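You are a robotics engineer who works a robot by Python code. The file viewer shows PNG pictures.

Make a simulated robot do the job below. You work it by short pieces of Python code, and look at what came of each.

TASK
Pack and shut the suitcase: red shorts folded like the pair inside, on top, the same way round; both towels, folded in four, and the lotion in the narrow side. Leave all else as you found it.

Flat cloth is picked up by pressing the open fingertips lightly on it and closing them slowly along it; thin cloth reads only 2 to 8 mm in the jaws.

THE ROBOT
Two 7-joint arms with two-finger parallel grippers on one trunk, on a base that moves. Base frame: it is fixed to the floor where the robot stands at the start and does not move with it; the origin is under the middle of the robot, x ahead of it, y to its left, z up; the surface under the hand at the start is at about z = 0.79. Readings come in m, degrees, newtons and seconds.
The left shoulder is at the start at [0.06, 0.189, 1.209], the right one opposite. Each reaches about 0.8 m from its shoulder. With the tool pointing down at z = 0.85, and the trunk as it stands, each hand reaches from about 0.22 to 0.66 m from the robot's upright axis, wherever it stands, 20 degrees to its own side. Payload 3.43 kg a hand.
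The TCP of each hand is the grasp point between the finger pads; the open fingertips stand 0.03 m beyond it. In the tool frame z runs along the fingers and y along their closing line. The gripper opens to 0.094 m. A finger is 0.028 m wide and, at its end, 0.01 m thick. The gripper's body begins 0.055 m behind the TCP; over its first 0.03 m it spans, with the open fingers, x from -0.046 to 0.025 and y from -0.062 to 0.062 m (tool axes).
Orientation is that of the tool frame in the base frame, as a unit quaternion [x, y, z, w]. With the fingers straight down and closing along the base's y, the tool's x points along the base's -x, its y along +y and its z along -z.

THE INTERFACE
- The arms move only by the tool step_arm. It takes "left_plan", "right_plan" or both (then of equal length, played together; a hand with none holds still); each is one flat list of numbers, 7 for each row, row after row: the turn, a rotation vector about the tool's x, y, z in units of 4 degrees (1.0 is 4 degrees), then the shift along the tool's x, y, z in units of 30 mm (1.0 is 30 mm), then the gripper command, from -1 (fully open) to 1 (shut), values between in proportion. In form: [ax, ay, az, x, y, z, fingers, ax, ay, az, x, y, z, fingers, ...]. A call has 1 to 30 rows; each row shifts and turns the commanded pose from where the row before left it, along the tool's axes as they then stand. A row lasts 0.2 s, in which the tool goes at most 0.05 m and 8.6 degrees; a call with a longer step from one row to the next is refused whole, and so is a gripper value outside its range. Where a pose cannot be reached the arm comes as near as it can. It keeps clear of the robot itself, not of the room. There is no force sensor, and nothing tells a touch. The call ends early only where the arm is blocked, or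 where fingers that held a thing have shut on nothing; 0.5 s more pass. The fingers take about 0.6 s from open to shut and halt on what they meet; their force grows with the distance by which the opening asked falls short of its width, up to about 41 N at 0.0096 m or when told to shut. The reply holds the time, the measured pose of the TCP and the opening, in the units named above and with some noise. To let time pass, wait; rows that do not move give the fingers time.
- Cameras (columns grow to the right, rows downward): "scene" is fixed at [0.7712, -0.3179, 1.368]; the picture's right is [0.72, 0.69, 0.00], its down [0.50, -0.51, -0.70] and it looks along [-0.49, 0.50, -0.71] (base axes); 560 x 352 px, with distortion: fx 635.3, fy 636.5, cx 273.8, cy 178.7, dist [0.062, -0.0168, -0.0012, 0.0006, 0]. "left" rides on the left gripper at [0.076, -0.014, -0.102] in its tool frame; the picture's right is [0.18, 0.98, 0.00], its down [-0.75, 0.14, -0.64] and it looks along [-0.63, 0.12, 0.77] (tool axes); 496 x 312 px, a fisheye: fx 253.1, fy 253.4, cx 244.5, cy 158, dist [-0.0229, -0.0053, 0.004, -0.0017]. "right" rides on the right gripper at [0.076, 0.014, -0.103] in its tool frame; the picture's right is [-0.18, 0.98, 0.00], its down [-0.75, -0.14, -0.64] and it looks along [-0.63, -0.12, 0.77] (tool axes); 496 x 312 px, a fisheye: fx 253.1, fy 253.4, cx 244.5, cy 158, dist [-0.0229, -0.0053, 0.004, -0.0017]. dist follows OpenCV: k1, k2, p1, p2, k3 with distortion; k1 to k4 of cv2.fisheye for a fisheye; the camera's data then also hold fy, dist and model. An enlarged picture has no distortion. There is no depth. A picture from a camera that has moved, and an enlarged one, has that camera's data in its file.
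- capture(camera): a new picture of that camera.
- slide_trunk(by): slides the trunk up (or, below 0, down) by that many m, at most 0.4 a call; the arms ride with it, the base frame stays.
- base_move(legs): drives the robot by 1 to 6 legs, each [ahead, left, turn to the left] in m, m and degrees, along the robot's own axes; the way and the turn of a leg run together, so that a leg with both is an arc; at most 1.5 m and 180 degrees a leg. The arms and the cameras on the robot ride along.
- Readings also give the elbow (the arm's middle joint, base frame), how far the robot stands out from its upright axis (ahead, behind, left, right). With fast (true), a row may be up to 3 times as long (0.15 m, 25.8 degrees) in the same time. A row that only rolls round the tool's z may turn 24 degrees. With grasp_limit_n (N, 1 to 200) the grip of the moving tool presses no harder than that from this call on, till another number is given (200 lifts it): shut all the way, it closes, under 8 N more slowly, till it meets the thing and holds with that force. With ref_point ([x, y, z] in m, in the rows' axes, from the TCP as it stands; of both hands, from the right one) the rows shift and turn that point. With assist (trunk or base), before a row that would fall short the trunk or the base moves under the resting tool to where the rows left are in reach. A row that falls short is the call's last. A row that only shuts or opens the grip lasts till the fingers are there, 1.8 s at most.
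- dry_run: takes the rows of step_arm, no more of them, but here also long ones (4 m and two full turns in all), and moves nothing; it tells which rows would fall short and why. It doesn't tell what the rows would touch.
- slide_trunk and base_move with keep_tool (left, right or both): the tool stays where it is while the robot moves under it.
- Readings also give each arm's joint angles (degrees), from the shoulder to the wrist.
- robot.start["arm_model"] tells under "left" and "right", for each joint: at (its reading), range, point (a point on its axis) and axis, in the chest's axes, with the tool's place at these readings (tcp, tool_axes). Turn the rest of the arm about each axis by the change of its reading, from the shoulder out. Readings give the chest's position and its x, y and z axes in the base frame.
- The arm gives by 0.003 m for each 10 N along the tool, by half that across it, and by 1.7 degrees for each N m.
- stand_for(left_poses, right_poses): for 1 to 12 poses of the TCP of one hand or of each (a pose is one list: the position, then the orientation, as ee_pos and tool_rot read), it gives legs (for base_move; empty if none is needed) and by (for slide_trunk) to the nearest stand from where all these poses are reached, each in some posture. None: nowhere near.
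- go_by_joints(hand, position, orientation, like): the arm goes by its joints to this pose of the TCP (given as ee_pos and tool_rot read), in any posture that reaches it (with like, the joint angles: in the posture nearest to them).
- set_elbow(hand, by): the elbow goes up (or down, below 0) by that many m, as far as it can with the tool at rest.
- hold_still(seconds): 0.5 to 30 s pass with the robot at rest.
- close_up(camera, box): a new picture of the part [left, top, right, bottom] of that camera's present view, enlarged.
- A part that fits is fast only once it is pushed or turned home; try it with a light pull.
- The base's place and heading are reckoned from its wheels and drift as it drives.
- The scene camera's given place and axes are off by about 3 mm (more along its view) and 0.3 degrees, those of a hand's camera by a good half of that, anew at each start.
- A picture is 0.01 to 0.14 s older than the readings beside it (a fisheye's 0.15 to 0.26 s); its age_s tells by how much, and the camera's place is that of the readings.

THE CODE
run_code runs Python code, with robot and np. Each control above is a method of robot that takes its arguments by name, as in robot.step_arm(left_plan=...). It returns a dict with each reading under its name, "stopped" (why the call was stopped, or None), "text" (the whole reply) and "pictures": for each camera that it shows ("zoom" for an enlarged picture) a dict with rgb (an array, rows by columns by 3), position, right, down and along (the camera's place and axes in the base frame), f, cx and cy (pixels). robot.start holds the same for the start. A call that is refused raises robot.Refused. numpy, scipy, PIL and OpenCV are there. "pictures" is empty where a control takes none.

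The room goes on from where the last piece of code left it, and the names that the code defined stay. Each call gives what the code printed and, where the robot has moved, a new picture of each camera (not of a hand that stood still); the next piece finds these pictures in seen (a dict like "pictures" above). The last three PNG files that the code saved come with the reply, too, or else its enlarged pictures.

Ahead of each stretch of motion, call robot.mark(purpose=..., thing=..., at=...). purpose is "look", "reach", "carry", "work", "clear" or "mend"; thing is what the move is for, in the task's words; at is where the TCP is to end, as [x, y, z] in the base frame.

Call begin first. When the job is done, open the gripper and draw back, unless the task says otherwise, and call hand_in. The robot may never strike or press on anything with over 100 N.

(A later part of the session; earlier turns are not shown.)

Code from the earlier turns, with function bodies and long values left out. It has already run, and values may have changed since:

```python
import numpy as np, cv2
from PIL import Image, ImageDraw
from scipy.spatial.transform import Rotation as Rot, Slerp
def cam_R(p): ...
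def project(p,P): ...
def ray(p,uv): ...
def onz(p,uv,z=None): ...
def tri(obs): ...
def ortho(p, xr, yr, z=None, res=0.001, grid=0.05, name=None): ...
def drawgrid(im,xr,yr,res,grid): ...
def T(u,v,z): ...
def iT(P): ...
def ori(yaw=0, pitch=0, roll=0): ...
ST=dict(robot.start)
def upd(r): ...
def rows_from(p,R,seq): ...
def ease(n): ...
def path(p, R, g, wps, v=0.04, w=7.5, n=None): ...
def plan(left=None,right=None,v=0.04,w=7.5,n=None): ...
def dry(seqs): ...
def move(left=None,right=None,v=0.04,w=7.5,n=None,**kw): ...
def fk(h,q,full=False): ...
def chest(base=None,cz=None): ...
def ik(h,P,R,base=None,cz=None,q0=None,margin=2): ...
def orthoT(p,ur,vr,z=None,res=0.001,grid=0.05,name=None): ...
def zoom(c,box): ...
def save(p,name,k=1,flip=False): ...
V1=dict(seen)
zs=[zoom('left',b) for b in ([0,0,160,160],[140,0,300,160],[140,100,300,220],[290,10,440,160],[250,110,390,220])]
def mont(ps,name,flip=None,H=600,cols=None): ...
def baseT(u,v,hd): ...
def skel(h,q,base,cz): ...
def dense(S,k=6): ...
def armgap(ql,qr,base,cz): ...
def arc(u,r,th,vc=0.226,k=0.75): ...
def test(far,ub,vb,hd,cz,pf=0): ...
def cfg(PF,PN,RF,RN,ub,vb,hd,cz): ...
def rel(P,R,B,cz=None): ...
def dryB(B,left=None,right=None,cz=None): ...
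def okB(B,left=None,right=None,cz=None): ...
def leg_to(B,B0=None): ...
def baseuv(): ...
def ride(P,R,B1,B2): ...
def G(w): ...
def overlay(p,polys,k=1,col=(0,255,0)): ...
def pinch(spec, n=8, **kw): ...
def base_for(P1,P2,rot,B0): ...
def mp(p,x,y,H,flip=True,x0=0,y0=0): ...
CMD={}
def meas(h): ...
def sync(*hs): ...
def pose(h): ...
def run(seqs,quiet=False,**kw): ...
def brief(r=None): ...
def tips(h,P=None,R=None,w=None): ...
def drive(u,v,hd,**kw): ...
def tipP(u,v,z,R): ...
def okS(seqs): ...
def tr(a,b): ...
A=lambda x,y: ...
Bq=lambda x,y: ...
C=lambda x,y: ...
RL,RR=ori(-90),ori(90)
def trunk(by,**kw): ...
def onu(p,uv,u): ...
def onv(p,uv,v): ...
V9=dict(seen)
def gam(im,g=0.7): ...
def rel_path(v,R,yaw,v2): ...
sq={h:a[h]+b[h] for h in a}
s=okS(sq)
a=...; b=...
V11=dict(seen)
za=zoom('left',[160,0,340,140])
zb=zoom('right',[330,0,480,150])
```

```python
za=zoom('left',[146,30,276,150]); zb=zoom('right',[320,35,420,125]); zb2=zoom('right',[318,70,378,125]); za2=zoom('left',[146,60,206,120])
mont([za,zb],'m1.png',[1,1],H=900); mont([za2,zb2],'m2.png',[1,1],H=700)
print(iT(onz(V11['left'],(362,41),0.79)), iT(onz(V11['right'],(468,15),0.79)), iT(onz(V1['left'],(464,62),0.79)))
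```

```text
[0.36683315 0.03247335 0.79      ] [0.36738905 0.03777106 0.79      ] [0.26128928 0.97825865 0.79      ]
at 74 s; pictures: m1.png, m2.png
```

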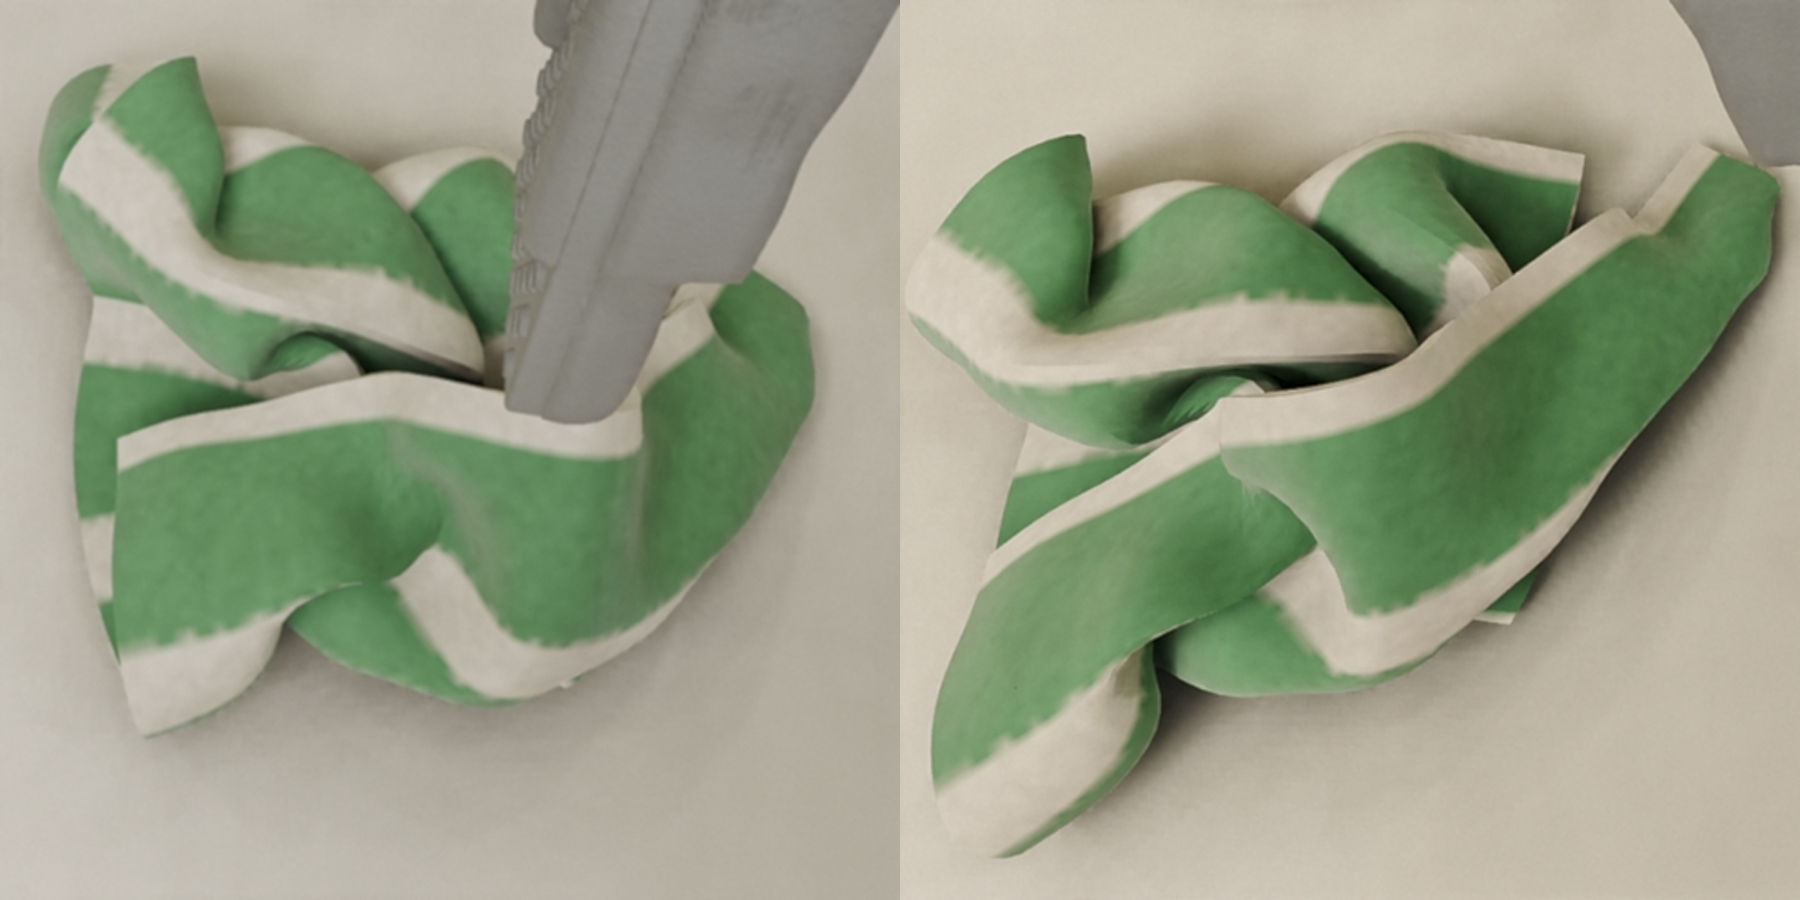

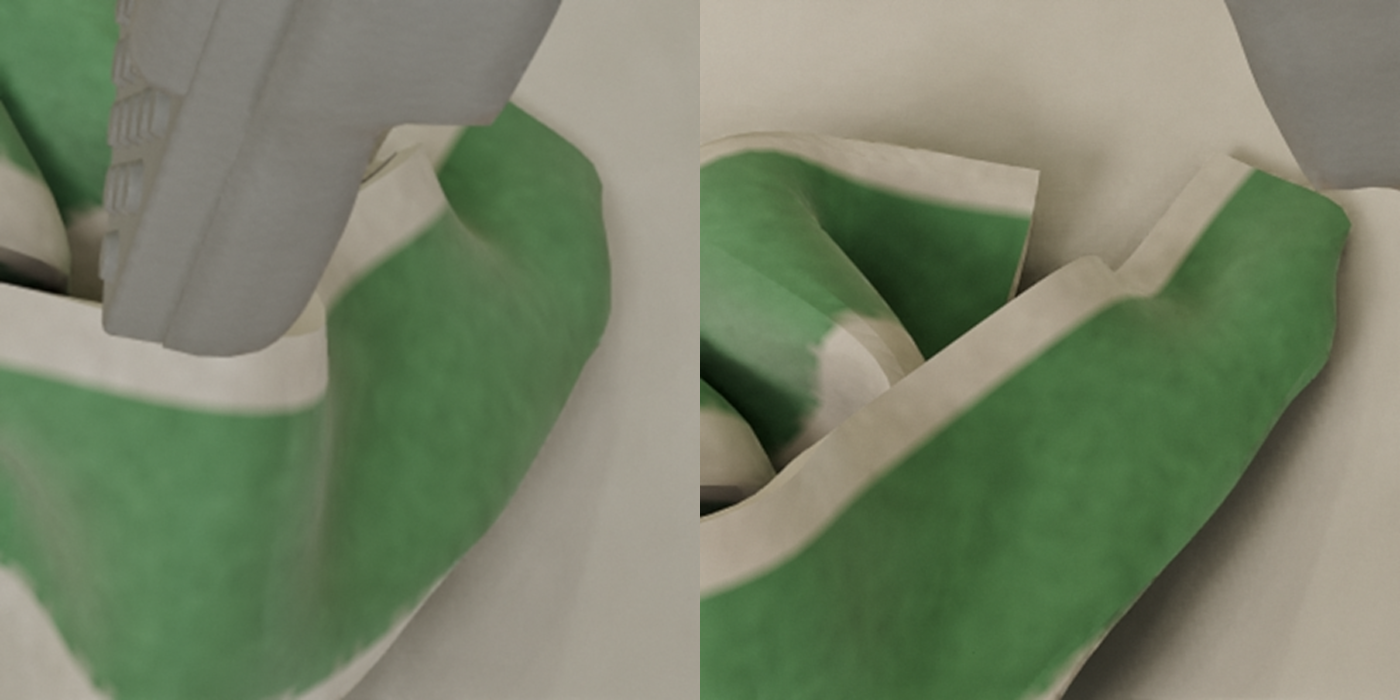

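```python
def cap(c): return robot.capture(camera=c)['pictures'][c]
V11=dict(seen)
print('table corner',iT(onz(V11['left'],(362,41),0.79)), iT(onz(V11['right'],(468,15),0.79)))
L=lambda x,y:(za,mp(za,x,y,900)); Rr=lambda x,y:(zb,mp(zb,x,y,900,x0=900)); O=lambda x,y:(zs[3],mp(zs[3],x,y,992))
print('e',tr(L(118,438),Rr(986,565)))
print('e green start',tr(L(118,472),Rr(979,594)))
print('stripe1 at left edge',tr(L(121,655),Rr(937,795)))
print('d',tr(L(195,57),Rr(1084,136)), tr(Rr(1084,136),O(573,218)))
print('c',tr(L(568,687),Rr(1510,623)), tr(Rr(1510,623),O(620,626)))
print('bump',tr(L(707,298),Rr(1622,209)))
print('hem mid',tr(L(395,372),Rr(1222,398)), tr(L(640,410),Rr(1400,362)))
print('b',tr(Rr(1701,144),O(877,361)),iT(onz(*Rr(1701,144),0.793)),iT(onz(*Rr(1780,185),0.80)),iT(onz(*Rr(1768,270),0.80)))
print('b side',tr(L(806,310),Rr(1780,185)))
print('a',tr(Rr(1585,155),O(806,342)))
```

```text
table corner [0.25498064 0.98810286 0.79      ] [0.25535103 0.99381802 0.79      ]
e (array([0.3644, 0.826 , 0.8232]), [0.0024, 0.0024])
e green start (array([0.356 , 0.8238, 0.8244]), [0.0015, 0.0015])
stripe1 at left edge (array([0.3108, 0.8124, 0.8302]), [0.002, 0.002])
d (array([0.477 , 0.8276, 0.8427]), [0.001, 0.001]) (array([0.5209, 0.8799, 0.7765]), [0.0024, 0.0024])
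c (array([0.3341, 0.7038, 0.7969]), [0.0015, 0.0015]) (array([0.3531, 0.7358, 0.7193]), [0.0018, 0.0018])
bump (array([0.4345, 0.6753, 0.8268]), [0.0008, 0.0008])
hem mid (array([0.3828, 0.7584, 0.8542]), [0.0011, 0.0011]) (array([0.3731, 0.7038, 0.8776]), [0.0008, 0.0008])
b (array([0.5134, 0.6859, 0.724 ]), [0.0024, 0.0024]) [0.47290197 0.66471189 0.793     ] [0.44890114 0.63649266 0.8       ] [0.42008668 0.63924405 0.8       ]
b side (array([0.4542, 0.6381, 0.7942]), [0.0017, 0.0017])
a (array([0.5009, 0.7195, 0.7481]), [0.0026, 0.0026])
at 74 s; pictures: none, as the robot has not moved
```

```python
B0=ST['robot x, y, heading']
Re=ori(-13,0,-58); Rb=ori(100)
Ce=np.array([0.351,0.805,0.829])
Pe=tipP(*Ce,Re); print(iT(Pe))
print('grasp',okB(B0,left=[(Pe-Re.apply([0,0,0.05]),Re),(Pe,Re)],right=[(T(0.467,0.662,0.87),Rb),(T(0.467,0.662,0.82),Rb)]))
for ro in (45,58):
  print('hang',ro,okB(B0,left=[(T(0.38,0.76,z),ori(0,0,-ro)) for z in (1.0,1.2,1.3,1.36)],right=[(T(0.38,0.44,z),ori(0,0,ro)) for z in (1.0,1.2,1.3,1.36)]))
  for ub in (0.0,0.06,0.1):
    BW=baseT(ub,0.28,0); UZ=[(0.55,1.32),(0.58,1.26),(0.36,1.05),(0.47,0.98),(0.58,0.835)]
    print('lay',ub,okB(BW,left=[(T(u,0.44,z),ori(0,0,-ro)) for u,z in UZ],right=[(T(u,0.12,z),ori(0,0,ro)) for u,z in UZ]))
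```

```text
[0.35672308 0.82978938 0.84489758]
grasp l:1, 2 joint 6 at its end (1 is at the sh 0.052
hang 45 l:2, 3, 4 joint 6 at its end (1 is at the sh 0.033 | r:3, 4 joint 6 at its end (1 is at the sh 0.083
lay 0.0 l:1, 2, 3, 5 joint 6 at its end (1 is at the sh 0.124 | r:1, 2, 3, 5 joint 6 at its end (1 is at the sh 0.111
lay 0.06 l:1, 2, 3, 5 joint 6 at its end (1 is at the sh 0.095 | r:1, 2, 3, 5 joint 6 at its end (1 is at the sh 0.085
lay 0.1 l:1, 2, 3 joint 6 at its end (1 is at the sh 0.08 | r:1, 2, 3 joint 6 at its end (1 is at the sh 0.07
hang 58 l:1, 2, 3, 4 joint 6 at its end (1 is at the sh 0.011 | r:1, 2, 3, 4 joint 6 at its end (1 is at the sh 0.011
lay 0.0 l:1, 2, 3, 4, 5 joint 6 at its end (1 is at the sh 0.146 | r:1, 2, 3, 4, 5 joint 6 at its end (1 is at the sh 0.132
lay 0.06 l:1, 2, 3, 4, 5 joint 6 at its end (1 is at the sh 0.121 | r:1, 2, 3, 4, 5 joint 6 at its end (1 is at the sh 0.106
lay 0.1 l:1, 2, 3, 4, 5 joint 6 at its end (1 is at the sh 0.103 | r:1, 2, 3, 4, 5 joint 6 at its end (1 is at the sh 0.092
at 74 s; pictures: scene
```

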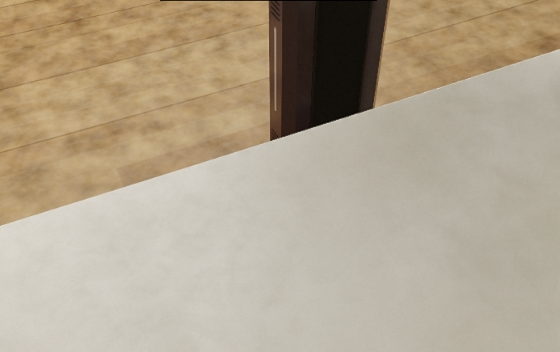

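```python
def iks(h,P,R,B=None,cz=None):
    out=[]
    for j5,j6 in((0,20),(0,-40),(90,-60),(-90,-60),(140,-70),(-140,-70),(70,40),(-70,40)):
        for j7 in(-100,0,100):
            q,e,a=ik(h,P,R,B,cz,[0,50,25,90,j5,j6,j7])
            if e<0.001 and a<0.5 and not any(np.abs(q[4:]-o[4:]).max()<35 for o in out): out.append(q)
    return [o.round(0).tolist() for o in out]
print('e',iks('left',Pe,Re))
for ro in (45,58):
    for u,z in((0.55,1.32),(0.36,1.05),(0.58,0.835)):
        print(ro,u,z,iks('left',T(u,0.44,z),ori(0,0,-ro),baseT(0.08,0.28,0)))
for yw in (-45,-60):
    R=ori(yw,58)*Rot.from_euler('z',90,degrees=True); 
    print('diag',yw,iT(R.apply([1,0,0])).round(2),iks('left',tipP(*Ce,R),R))
    R=ori(yw,58)*Rot.from_euler('z',-90,degrees=True); 
    print('diag',yw,iT(R.apply([1,0,0])).round(2),iks('left',tipP(*Ce,R),R))
```

```text
e [[33.0, 113.0, 1.0, 42.0, -144.0, -77.0, 107.0]]
45 0.55 1.32 [[16.0, 28.0, 4.0, 94.0, -135.0, -75.0, 144.0]]
45 0.36 1.05 [[28.0, 33.0, 46.0, 108.0, 69.0, 42.0, -99.0], [28.0, 47.0, 24.0, 122.0, -105.0, -40.0, 72.0]]
45 0.58 0.835 [[15.0, 113.0, -3.0, 37.0, -128.0, -60.0, 127.0]]
58 0.55 1.32 [[19.0, 33.0, 5.0, 93.0, -126.0, -83.0, 136.0]]
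58 0.36 1.05 [[33.0, 47.0, 37.0, 106.0, 63.0, 53.0, -100.0], [33.0, 54.0, 25.0, 114.0, -116.0, -52.0, 77.0]]
58 0.58 0.835 []
diag -45 [ 0.71  0.71 -0.  ] [[48.0, 93.0, 26.0, 75.0, -85.0, -58.0, -107.0]]
diag -45 [-0.71 -0.71 -0.  ] [[48.0, 96.0, 19.0, 80.0, -84.0, -58.0, 72.0]]
diag -60 [ 0.87  0.5  -0.  ] [[46.0, 96.0, 18.0, 71.0, -104.0, -57.0, -96.0]]
diag -60 [-0.87 -0.5  -0.  ] [[46.0, 99.0, 12.0, 75.0, -103.0, -56.0, 83.0]]
at 74 s; pictures: none, as the robot has not moved
```

```python
def side(yaw,elev,cam=-1):
    # fingers point along yaw, elev degrees below level, closing in the upright plane; cam=-1: camera on the fingers' right
    return ori(yaw,90-elev)*Rot.from_euler('z',90*cam,degrees=True)
Re=side(-55,28); print(iT(Re.apply([1,0,0])),iT(Re.apply([0,1,0])),iT(Re.apply([0,0,1])))
dE=np.array([np.cos(np.radians(-55)),np.sin(np.radians(-55)),0])
Ce=np.array([0.3575,0.803,0.830]); pre=Ce-0.06*dE+[0,0,0.012]
print(iT(tipP(*pre,Re)), iks('left',tipP(*pre,Re),Re))
p0,R0=pose('left')
for mid in (ori(-10,25),ori(-20,35,-10),ori(-15,30,-20)):
    wl=[(T(0.31,0.84,1.0),mid,G(0.045)),(tipP(*pre,Re),Re,G(0.042))]
    wr=[(T(0.44,0.64,0.95),ori(70),G(0.048)),(T(0.47,0.66,0.885),Rb,None)]
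    sq=plan(left=wl,right=wr,w=8); print(len(sq['left']),okS(sq))
```

```text
[-8.19152044e-01 -5.73576436e-01 -2.08166817e-16] [-0.26927783  0.38456859 -0.88294759] [ 0.50643793 -0.72326833 -0.46947156]
[0.30789228 0.87384717 0.85608415] [[58.0, 97.0, 18.0, 69.0, -112.0, -61.0, 86.0]]
14 n=14 l:13, 14 joint 6 at its end (1 is at the sh 0.007
15 n=15 l:14 joint 6 at its end (1 is at the sh 0.014
14 n=14 l:13, 14 joint 6 at its end (1 is at the sh 0.016
at 74 s; pictures: scene
```

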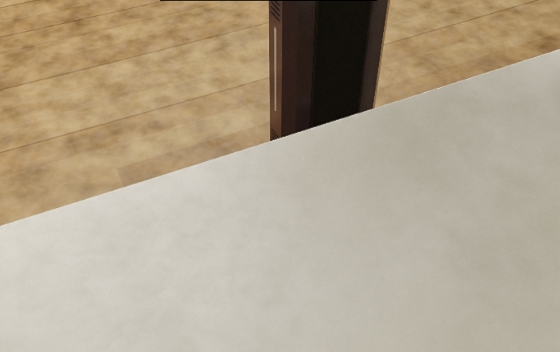

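```python
def simq(h,seq,q=None):
    q=ST[h+'_joint angles'] if q is None else q; out=[]
    for P,R,g in seq:
        q,e,a=ik(h,P,R,q0=q); out.append(q.round(0).tolist()+[round(float(e),3)])
    return out
best=None
for mids in ([(T(0.33,0.81,1.06),ori(0,25))],[(T(0.33,0.80,1.07),ori(0,22)),(T(0.33,0.84,0.98),ori(0,42,-22))],[(T(0.35,0.80,1.05),ori(0,35))],[(T(0.34,0.80,1.06),ori(0,30,-5)),(T(0.33,0.84,0.97),side(-35,38)*Rot.from_euler('z',35,degrees=True))]):
    wl=[(p,R,G(0.045)) for p,R in mids]+[(tipP(*pre,Re),Re,G(0.042))]
    sq=plan(left=wl,right=wr,w=8); s=okS(sq); print(len(sq['left']),s)
    if s=='OK' and best is None: best=sq; [print(x) for x in simq('left',sq['left'])]
```

```text
14 n=14 l:13, 14 joint 6 at its end (1 is at the sh 0.009
14 n=14 l:13, 14 joint 6 at its end (1 is at the sh 0.017
15 n=15 l:5, 15 joint 2, 3, 7 at its end (1 is at  0.005
14 n=14 l:13 joint 3, 6 at its end (1 is at the 0.011
at 74 s; pictures: scene
```

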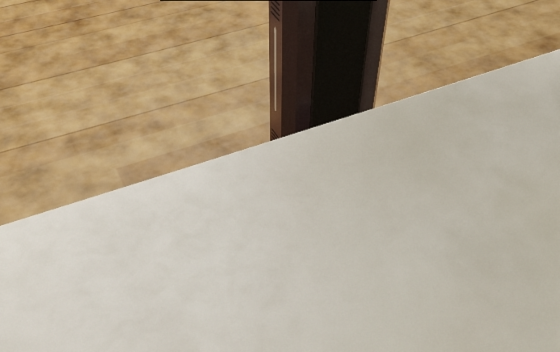

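```python
wl=[(T(0.33,0.80,1.07),ori(0,22),G(0.045)),(T(0.33,0.84,0.98),ori(0,42,-22),None),(tipP(*pre,Re),Re,G(0.042))]
sq=plan(left=wl,w=8); dry(sq)
for x in simq('left',sq['left']): print(x)
q0=np.array(ST['left_joint angles']); Ph=tipP(*(pre+[0,0,0.07]),Re); q1=np.array(iks('left',Ph,Re)[0]); c,Rc=chest()
for t in np.linspace(0,1,7):
    P,A=fk('left',q0+(q1-q0)*t); print(iT(Rc.apply(P+0.03*A[:,2])+c).round(3))
```

```text
left hand would fall short: row 13, 14 (row 13: joint 6 at its end (1 is at the shoulder); short by 0.017 m and 6.0 degrees; another posture of the arm reaches the last pose; with assist the robot looks for a place from which the rows are in reach)
[6.0, 29.0, 13.0, 139.0, -6.0, -4.0, -1.0, 0.0]
[8.0, 31.0, 17.0, 139.0, -6.0, -16.0, -3.0, 0.0]
[9.0, 33.0, 20.0, 138.0, -7.0, -30.0, -4.0, 0.0]
[15.0, 37.0, 24.0, 135.0, -14.0, -42.0, -2.0, 0.0]
[24.0, 44.0, 28.0, 131.0, -25.0, -51.0, -1.0, 0.0]
[33.0, 52.0, 29.0, 125.0, -36.0, -58.0, 0.0, 0.0]
[41.0, 61.0, 29.0, 118.0, -47.0, -62.0, 2.0, 0.0]
[45.0, 66.0, 26.0, 113.0, -56.0, -58.0, 11.0, 0.0]
[48.0, 72.0, 22.0, 109.0, -66.0, -54.0, 23.0, 0.0]
[51.0, 78.0, 18.0, 103.0, -77.0, -52.0, 36.0, 0.0]
[53.0, 85.0, 14.0, 97.0, -88.0, -52.0, 50.0, 0.0]
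[56.0, 92.0, 10.0, 90.0, -99.0, -54.0, 65.0, 0.0]
[57.0, 99.0, 6.0, 82.0, -108.0, -58.0, 79.0, 0.0]
[58.0, 103.0, 5.0, 78.0, -111.0, -60.0, 85.0, 0.0]
[0.285 0.788 1.071]
[0.342 0.831 1.035]
[0.384 0.863 0.999]
[0.404 0.881 0.966]
[0.399 0.884 0.939]
[0.37  0.872 0.919]
[0.32  0.849 0.909]
at 74 s; pictures: scene
```

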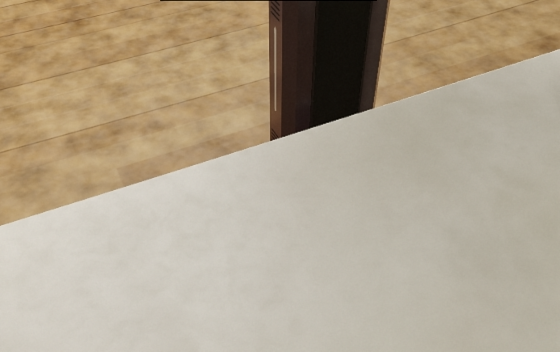

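```python
def gojoints(h,P,R,like):
    r=upd(robot.go_by_joints(hand=h,position=[float(x) for x in P],orientation=[float(x) for x in R.as_quat()],like=[float(x) for x in like])); CMD[h]=(np.array(P,float),R); print('joints',h,'stopped',r['stopped']); return r
robot.mark(purpose='reach',thing='green towel, two corners of one hem',at=list(map(float,tipP(*Ce,Re))))
gojoints('left',Ph,Re,q1); brief()
V12={'left':cap('left')}; z12=zoom('left',[170,10,330,170])
wl=[(tipP(*pre,Re),Re,G(0.042))]
wr=[(T(0.44,0.64,0.95),ori(70),G(0.048)),(T(0.47,0.66,0.885),Rb,None)]
sq=plan(left=wl,right=wr,w=8); s=okS(sq); print(s,len(sq['left']))
if s=='OK':
    run(sq); brief()
    za=zoom('left',[170,10,330,170]); zb=zoom('right',[170,10,330,170]); mont([z12,za,zb],'m1.png',[1,1,1],H=620)
```

```text
joints left stopped None
left uvz [0.3077 0.8747 0.9257] open 0.0585 J [58.9, 80.4, 22.7, 84.2, -111.1, -59.3, 82.3]
right uvz [0.2911 0.5183 1.1001] open 0.0583 J [-28.9, 33.8, 4.9, 136.8, 2.1, 4.6, 27.0]
t 76.8 base [-0.0092, 0.5706, np.float64(0.95)] chest z 1.338 stopped None
OK 14
left err mm [ 0.9 -0.6  0.9] deg 0.29 uvz [0.3087 0.8732 0.857 ] open 0.0438
right err mm [1.3 1.2 0.2] deg 0.12 uvz [0.4713 0.6612 0.8852] open 0.0483
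left uvz [0.3087 0.8732 0.857 ] open 0.0438 J [58.6, 95.4, 18.9, 69.9, -112.6, -60.5, 85.6]
right uvz [0.4713 0.6612 0.8852] open 0.0483 J [-33.0, 94.3, -6.1, 57.9, -0.2, 33.7, -66.0]
t 80.8 base [-0.0092, 0.5706, np.float64(0.95)] chest z 1.3382 stopped None
at 81 s; pictures: scene, right, left, m1.png
```

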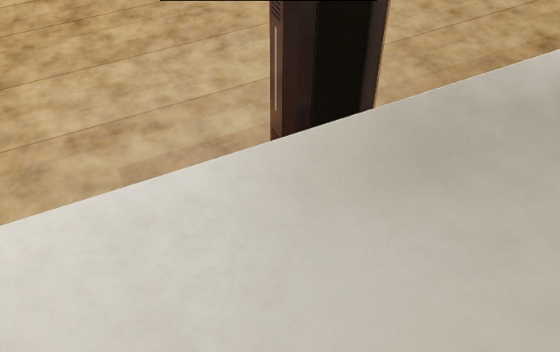

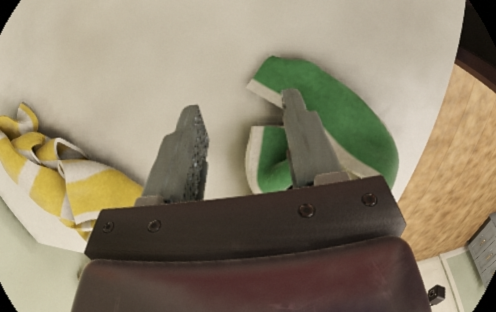

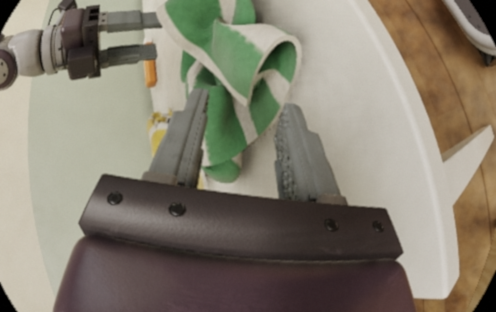

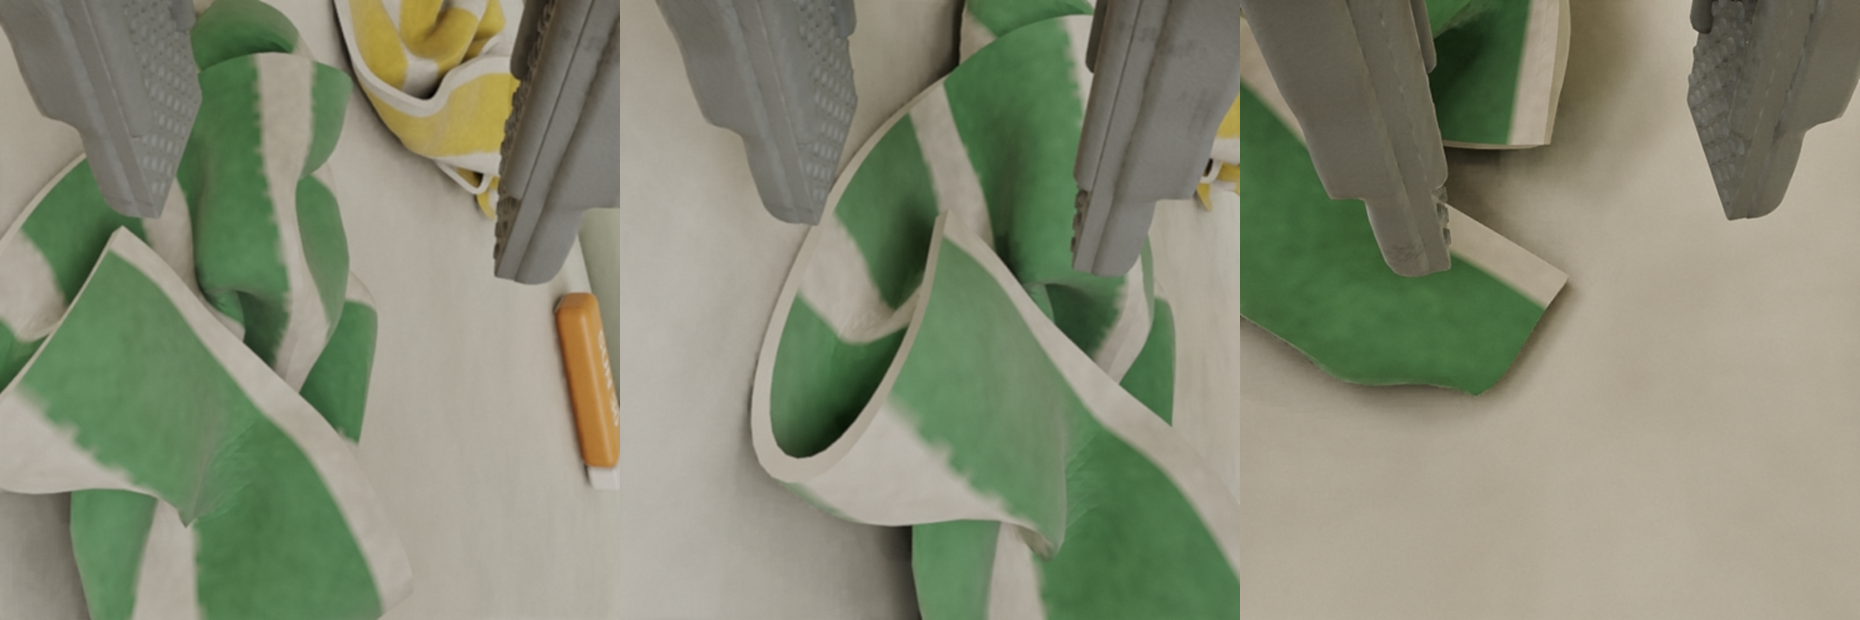

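```python
def trn(*obs):
    X,e=tri(list(obs)); return iT(X).round(4),e
A=lambda x,y:(z12,mp(z12,x,y,620)); Bq=lambda x,y:(za,mp(za,x,y,620,x0=620)); C=lambda x,y:(zb,mp(zb,x,y,620,x0=1240))
zaV11,zbV11=None,None
print('e',trn(A(123,228),Bq(948,211)))
print('stripe edge',trn(A(17,388),Bq(888,399)))
print('dent',trn(A(186,524),Bq(1054,556)))
print('lower stripe',trn(A(20,230),Bq(836,212)))
print('b',iT(onz(*C(1568,274),0.797)),iT(onz(*C(1478,395),0.797)),iT(onz(*C(1447,203),0.81)))
# earlier view of b from the same camera (raw picture)
print('b tri',trn(C(1568,274),(V11['right'],project(V11['right'],T(0.4729,0.6647,0.793)))))
ia=overlay(za,tips('left',tipP(*Ce,Re),Re,0.042),1.5,(0,255,255)); ib=overlay(zb,tips('right',T(0.47,0.66,0.823),Rb,0.048),1.5,(0,255,255))
mont([np.rot90(ia,1),ib],'m1.png',[0,1],H=740)
```

```text
e (array([0.3654, 0.8289, 0.8161]), [0.0006, 0.0006])
stripe edge (array([0.3095, 0.8168, 0.8267]), [0.0005, 0.0005])
dent (array([0.3334, 0.7614, 0.8369]), [0.0003, 0.0003])
lower stripe (array([0.3478, 0.8385, 0.7968]), [0.0006, 0.0006])
b [0.47090917 0.66960713 0.797     ] [0.45050506 0.64122771 0.797     ] [0.44146395 0.68238318 0.81      ]
b tri (array([0.4706, 0.6659, 0.7983]), [0.0028, 0.0028])
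at 81 s; pictures: m1.png
```

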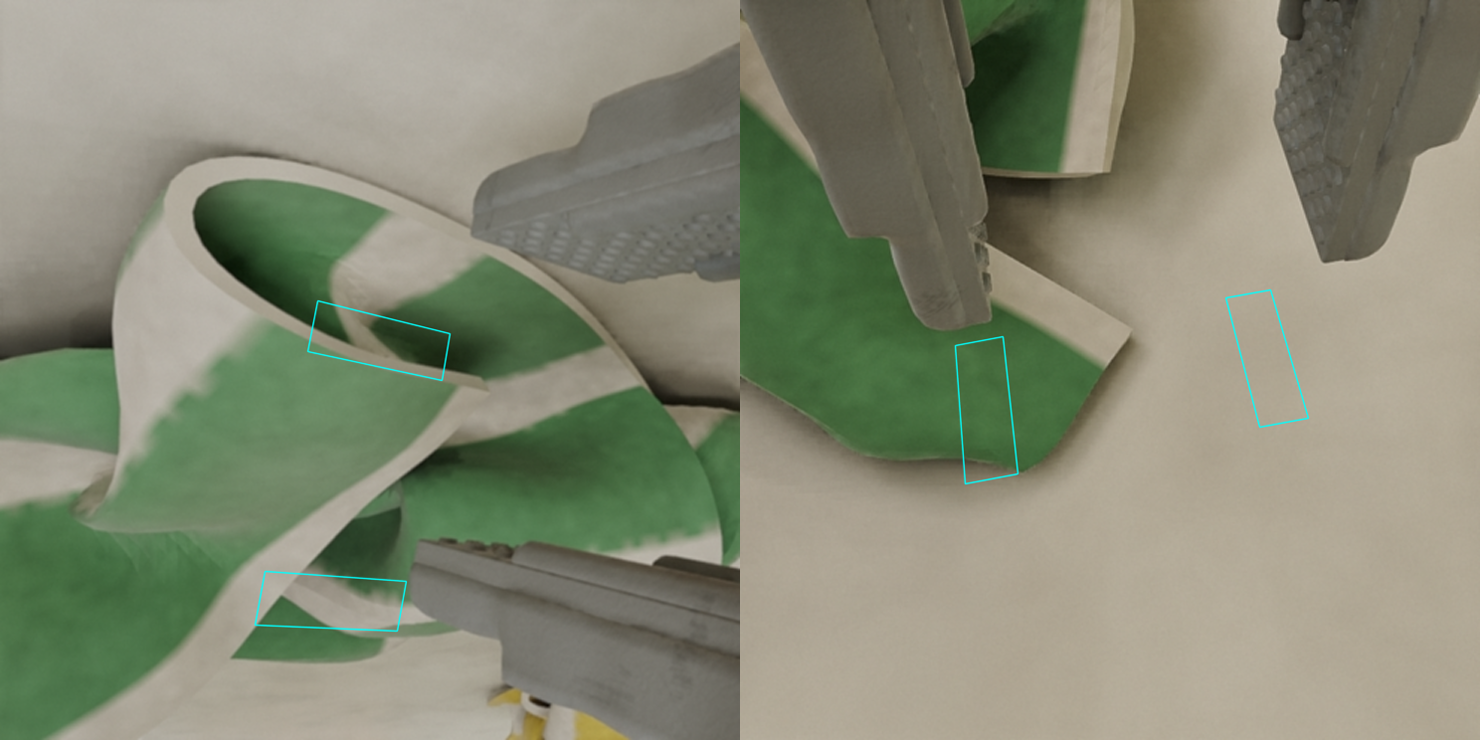

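```python
Ce=np.array([0.356,0.799,0.8285])
Rb=Rot.from_rotvec(T(-np.sin(np.radians(16)),np.cos(np.radians(16)),0)*np.radians(5))*ori(106)
print(iT(Rb.apply([0,0,1])),[iT(t.mean(0)).round(4) for t in tips('right',tipP(0.4632,0.6672,0.7925,Rb),Rb,0.042)])
wl=[(tipP(*(Ce-0.04*dE),Re),Re,G(0.042)),(tipP(*Ce,Re),Re,None)]
wr=[(tipP(0.4632,0.6672,0.83,Rb),Rb,G(0.042)),(tipP(0.4632,0.6672,0.7925,Rb),Rb,None)]
sq=plan(left=wl,right=wr,v=0.012); s=okS(sq); print(s,len(sq['left']))
if s=='OK':
    run(sq)
    za=zoom('left',[170,10,330,170]); zb=zoom('right',[170,10,330,170]); mont([np.rot90(za['rgb'],-1),zb],'m1.png',[0,1],H=620)
```

```text
[-0.08377948 -0.02402338 -0.9961947 ] [array([0.4881, 0.6743, 0.7902]), array([0.4383, 0.6601, 0.7948])]
n=7 r:4, 5, 6, 7 the arm would meet the robot's bod 0.007 7
at 81 s; pictures: scene
```

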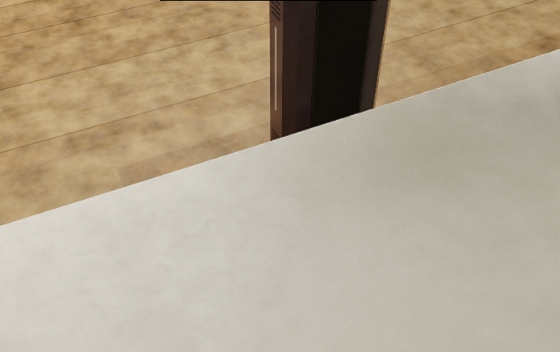

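```python
def tilt(R,dirdeg,ang): return Rot.from_rotvec(T(-np.sin(np.radians(dirdeg)),np.cos(np.radians(dirdeg)),0)*np.radians(ang))*R
for a,b in((5,0),(3,0),(0,0),(5,8),(4,12)):
    R=tilt(tilt(ori(106),16,a),106,-b)
    wr=[(tipP(0.4632,0.6672,0.83,R),R,G(0.042)),(tipP(0.4632,0.6672,0.7925,R),R,None),(tipP(0.4632,0.6672,0.789,R),R,None)]
    print(a,b,iT(R.apply([0,0,1])).round(2),okS(plan(left=wl,right=wr,v=0.012)))
print(okB(B0,left=[w[:2] for w in wl],right=[(tipP(0.4632,0.6672,0.83,Rb),Rb),(tipP(0.4632,0.6672,0.789,Rb),Rb)],cz=1.30))
```

```text
5 0 [-0.08 -0.02 -1.  ] n=7 r:4, 5, 6, 7 the arm would meet the robot's bod 0.01
3 0 [-0.05 -0.01 -1.  ] n=7 r:5, 6, 7 the arm would meet the robot's bod 0.01
0 0 [ 0.  0. -1.] OK
5 8 [-0.12  0.11 -0.99] n=7 r:5, 6, 7 the arm would meet the robot's bod 0.01
4 12 [-0.12  0.18 -0.98] n=7 r:6 the arm would meet the robot's bod 0.012
OK
at 81 s; pictures: scene
```

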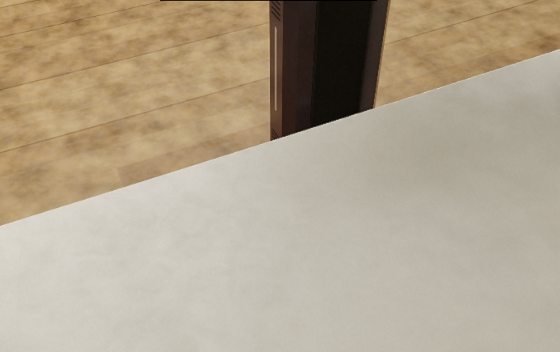

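```python
Rb=ori(106)
wr=[(tipP(0.4632,0.6672,0.83,Rb),Rb,G(0.042)),(tipP(0.4632,0.6672,0.7905,Rb),Rb,None)]
sq=plan(left=wl,right=wr,v=0.012); s=okS(sq); print(s,len(sq['left']))
if s=='OK':
    run(sq)
    za=zoom('left',[170,10,330,170]); zb=zoom('right',[170,10,330,170]); mont([np.rot90(za['rgb'],-1),zb],'m1.png',[0,1],H=620)
```

```text
OK 7
STOPPED stopped in row 7 (right hand): the arm was blocked (arm near the robot's body); the commanded pose is now the measured one
t: 82.9
left_ee_pos: [0.6055, 0.6653, 0.8426]
left_tool_rot: [-0.106, 0.85, -0.513, 0.062]
left_opening: 0.0438
left_joint angles: [51.3, 97.5, 20.6, 68.8, -103.6, -60.3, 82.5]
left_elbow: [0.558, 0.838, 1.2129]
right_ee_pos: [0.671, 0.4598, 0.8414]
right_tool_rot: [-0.677, 0.736, 0.0, -0.005]
right_opening: 0.0413
right_joint angles: [-34.2, 105.1, -7.6, 45.2, -0.2, 37.7, -70.9]
right_elbow: [0.485, 0.4119, 1.242]
left joints allow a turn about the tool's z of: [270.0, -90.0]
right joints allow a turn about the tool's z of: [240.0, -100.0]
trunk travel left (down, up): [-0.91, 0.08]
robot x, y, heading: [0.1945, 0.5365, -19.9]
stands out: [0.53, 0.25, 0.49, 0.28]
chest position: [0.199, 0.5378, 1.338]
chest axes: [[0.9397, -0.342, -0.0013], [0.342, 0.9397, -0.0023], [0.002, 0.0017, 1.0]]
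stopped in row 7 (right hand): the arm was blocked (arm near the robot's body); the commanded pose is now the measured one
left err mm [-11.7  16.5   0. ] deg 0.28 uvz [0.3291 0.8372 0.8426] open 0.0438
right err mm [ 0.2  1.3 20.9] deg 0.58 uvz [0.4634 0.6685 0.8414] open 0.0413
at 83 s; pictures: scene, right, left, m1.png
```

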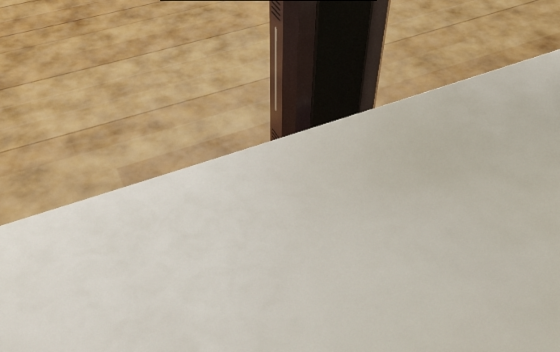

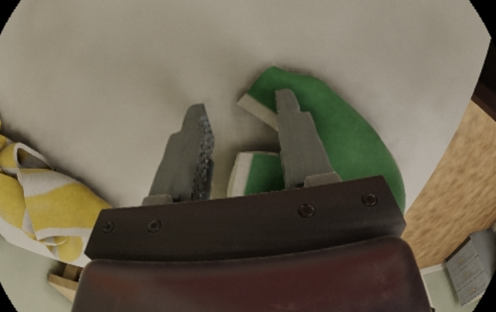

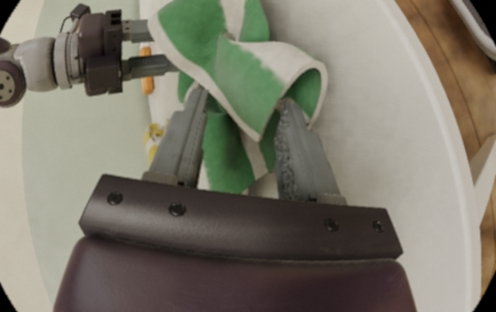

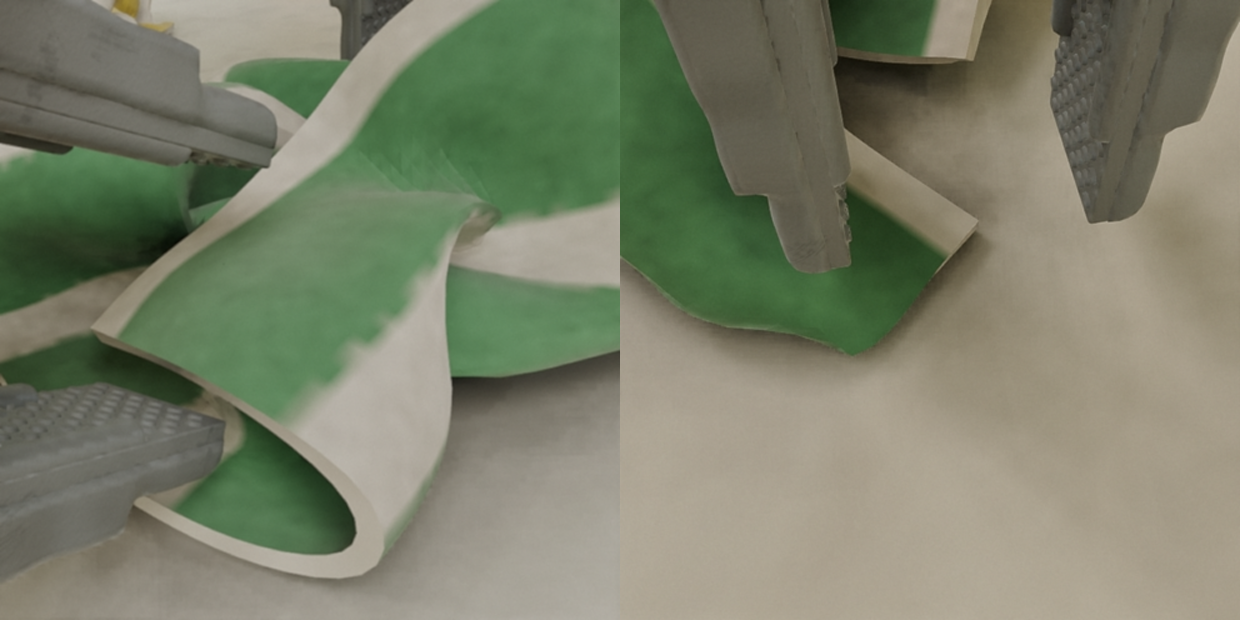

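```python
robot.mark(purpose='mend',thing='green towel, bring its corner into reach',at=list(map(float,tipP(0.4632,0.6672,0.7925,Rb))))
trunk(-0.055,keep_tool='both')
Rb=tilt(ori(106),16,4)
wl=[(tipP(*Ce,Re),Re,None)]
wr=[(tipP(0.4632,0.6672,0.7915,Rb),Rb,None)]
sq=plan(left=wl,right=wr,v=0.010); s=okS(sq); print(s,len(sq['left']))
if s=='OK':
    robot.mark(purpose='reach',thing='green towel, two corners of one hem',at=list(map(float,tipP(*Ce,Re))))
    run(sq)
    za=zoom('left',[170,10,330,170]); zb=zoom('right',[170,10,330,170]); mont([np.rot90(za['rgb'],-1),zb],'m1.png',[0,1],H=620)
```

```text
trunk 1.2828 stopped None
OK 3
left err mm [-0.2 -0.1  0. ] deg 0.31 uvz [0.3406 0.8206 0.8426] open 0.0438
right err mm [-0.1  0.3  2.4] deg 0.29 uvz [0.4651 0.6681 0.8238] open 0.0415
at 86 s; pictures: scene, right, left, m1.png
```

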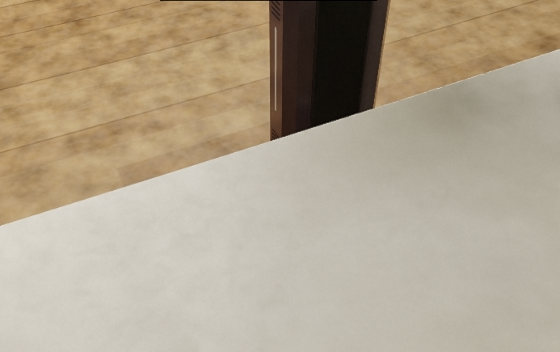

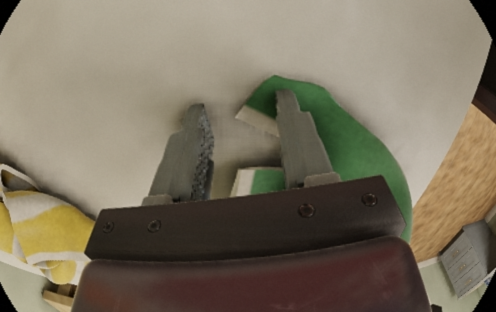

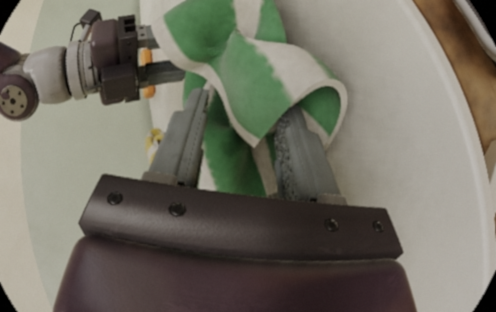

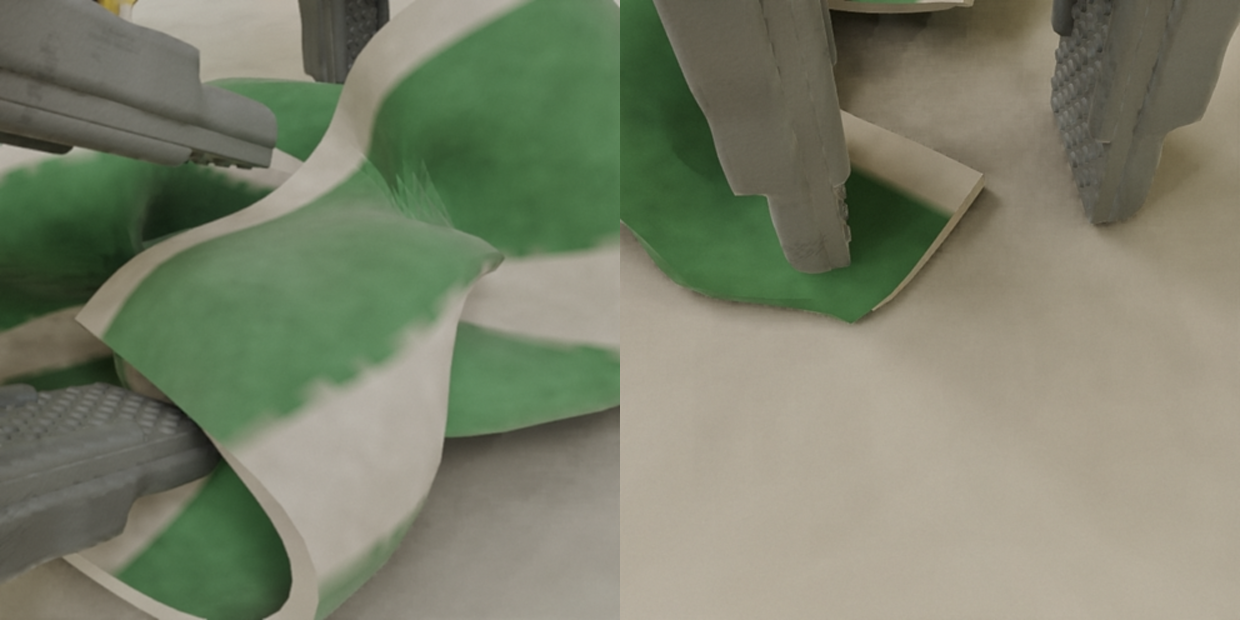

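```python
def rp(p,x,y,H,x0=0):  # pixel in a picture turned by rot90(-1) and scaled to H
    h,w=p['rgb'].shape[:2]; k=w/H; xr=(x-x0+0.5)*k-0.5; yr=(y+0.5)*k-0.5
    return (yr,h-1-xr)
Pm,Rm=meas('left')
for nm,xy in(('corner',(77,320)),('edge1',(150,385)),('edge2',(225,445))):
    for z in (0.812,0.817,0.822):
        X=onz(za,rp(za,*xy,620),z); print(nm,z,iT(X).round(4),'tool',Rm.inv().apply(X-Pm).round(4))
zz=zoom('left',[235,80,315,160]); save(np.rot90(zz['rgb'],-1),'m1.png',1.8)
```

```text
corner 0.812 [0.3843 0.8133 0.812 ] tool [-0.0318  0.0124  0.0417]
corner 0.817 [0.376  0.8151 0.817 ] tool [-0.026   0.0109  0.0338]
corner 0.822 [0.3677 0.8168 0.822 ] tool [-0.0202  0.0094  0.026 ]
edge1 0.812 [0.3538 0.8081 0.812 ] tool [-0.0038  0.0187  0.03  ]
edge1 0.817 [0.3471 0.8102 0.817 ] tool [0.0005 0.0169 0.0229]
edge1 0.822 [0.3404 0.8122 0.822 ] tool [0.0048 0.015  0.0157]
edge2 0.812 [0.3318 0.8034 0.812 ] tool [0.0169 0.0228 0.0224]
edge2 0.817 [0.3263 0.8057 0.817 ] tool [0.0201 0.0208 0.0157]
edge2 0.822 [0.3209 0.808  0.822 ] tool [0.0233 0.0187 0.0089]
at 86 s; pictures: m1.png
```

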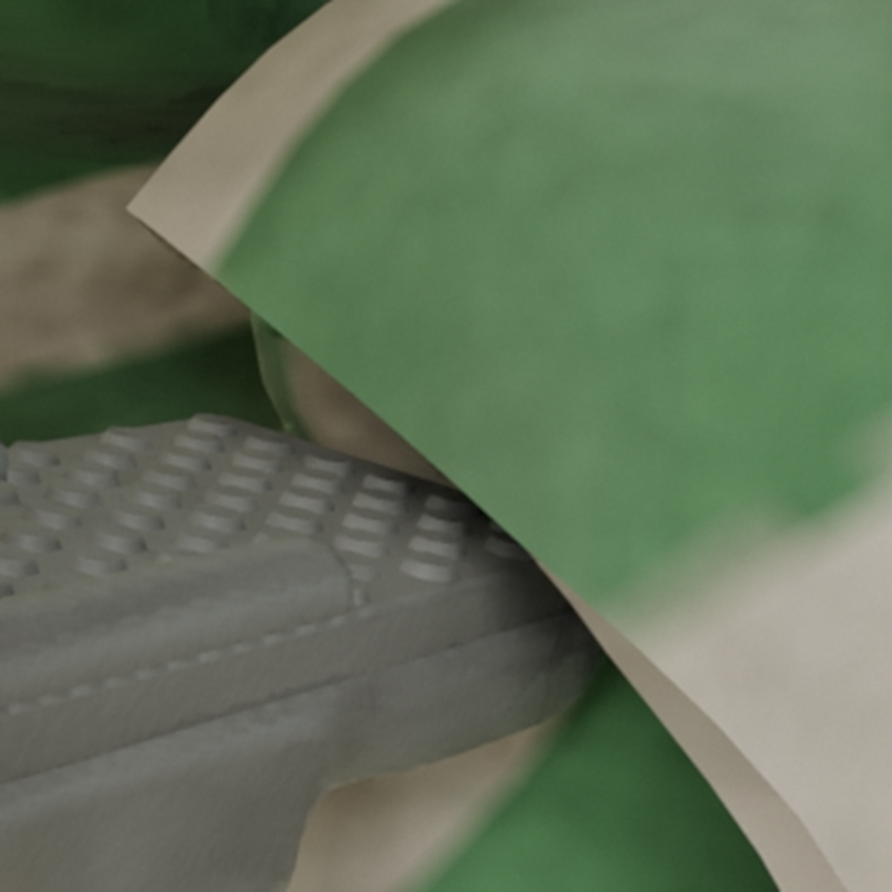

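```python
def onplane(p,uv,P,n):
    d=ray(p,uv)[0]; o=np.array(p['position']); return o+d*((P-o)@n)/(d@n)
# hem lies roughly in an upright plane through the corner
hn=T(0.96,0.26,0)
for xy in((77,320),(120,265),(170,235),(250,208),(330,150)):
    X=onplane(za,rp(za,*xy,620),T(0.372,0.816,0.82),hn); print(xy,iT(X).round(4),'tool',Rm.inv().apply(X-Pm).round(4))
```

```text
(77, 320) [0.372  0.8159 0.8194] tool [-0.0232  0.0102  0.0301]
(120, 265) [0.3752 0.8043 0.8272] tool [-0.0192 -0.002   0.0364]
(170, 235) [0.3786 0.7916 0.829 ] tool [-0.0147 -0.0093  0.0466]
(250, 208) [0.3844 0.7703 0.8271] tool [-0.0073 -0.0174  0.0659]
(330, 150) [0.3908 0.7464 0.8327] tool [ 0.001  -0.0332  0.0839]
at 86 s; pictures: none, as the robot has not moved
```

```python
r=move(left=[(tipP(*(Ce+[0,0,0.02]),Re),Re,None)],v=0.007)
za=zoom('left',[190,30,330,170]); save(np.rot90(za['rgb'],-1),'m1.png',1.6)
```

```text
left err mm [ 0.2 -0.7  0. ] deg 0.14 uvz [0.341  0.82   0.8626] open 0.0438
at 87 s; pictures: scene, left, m1.png
```

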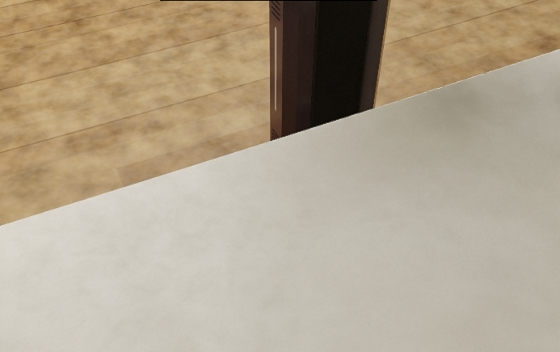

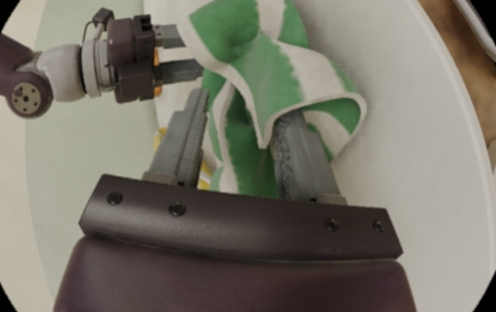

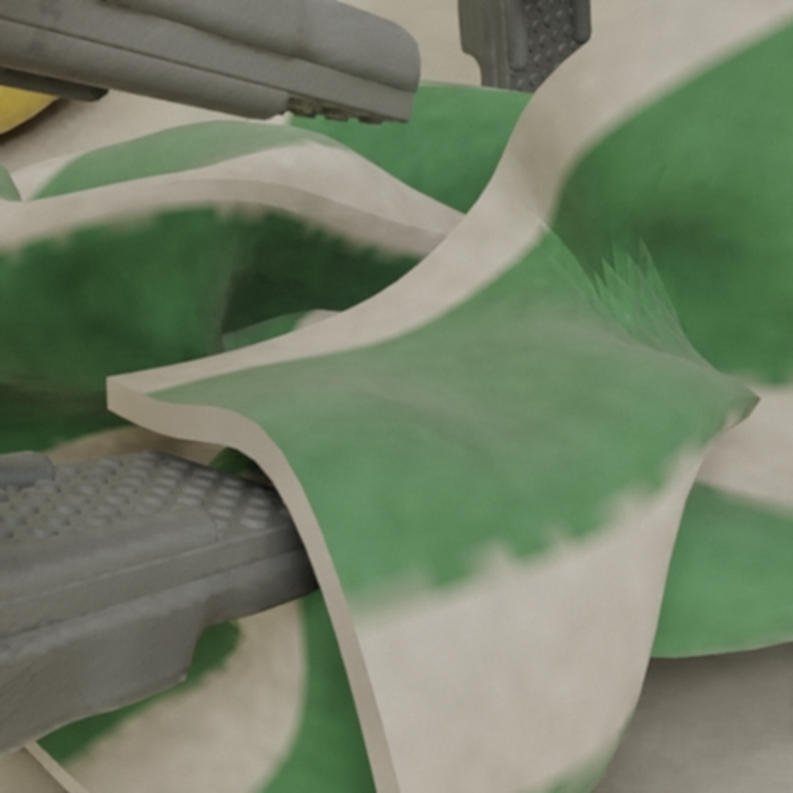

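```python
P,R=pose('left')
r=move(left=[(P+R.apply([-0.005,0.003,0.016]),R,None)],v=0.006)
za=zoom('left',[190,30,330,170]); save(np.rot90(za['rgb'],-1),'m1.png',1.6)
```

```text
left err mm [-0.2 -0.5 -0.1] deg 0.29 uvz [0.352  0.8127 0.8523] open 0.0438
at 88 s; pictures: scene, left, m1.png
```

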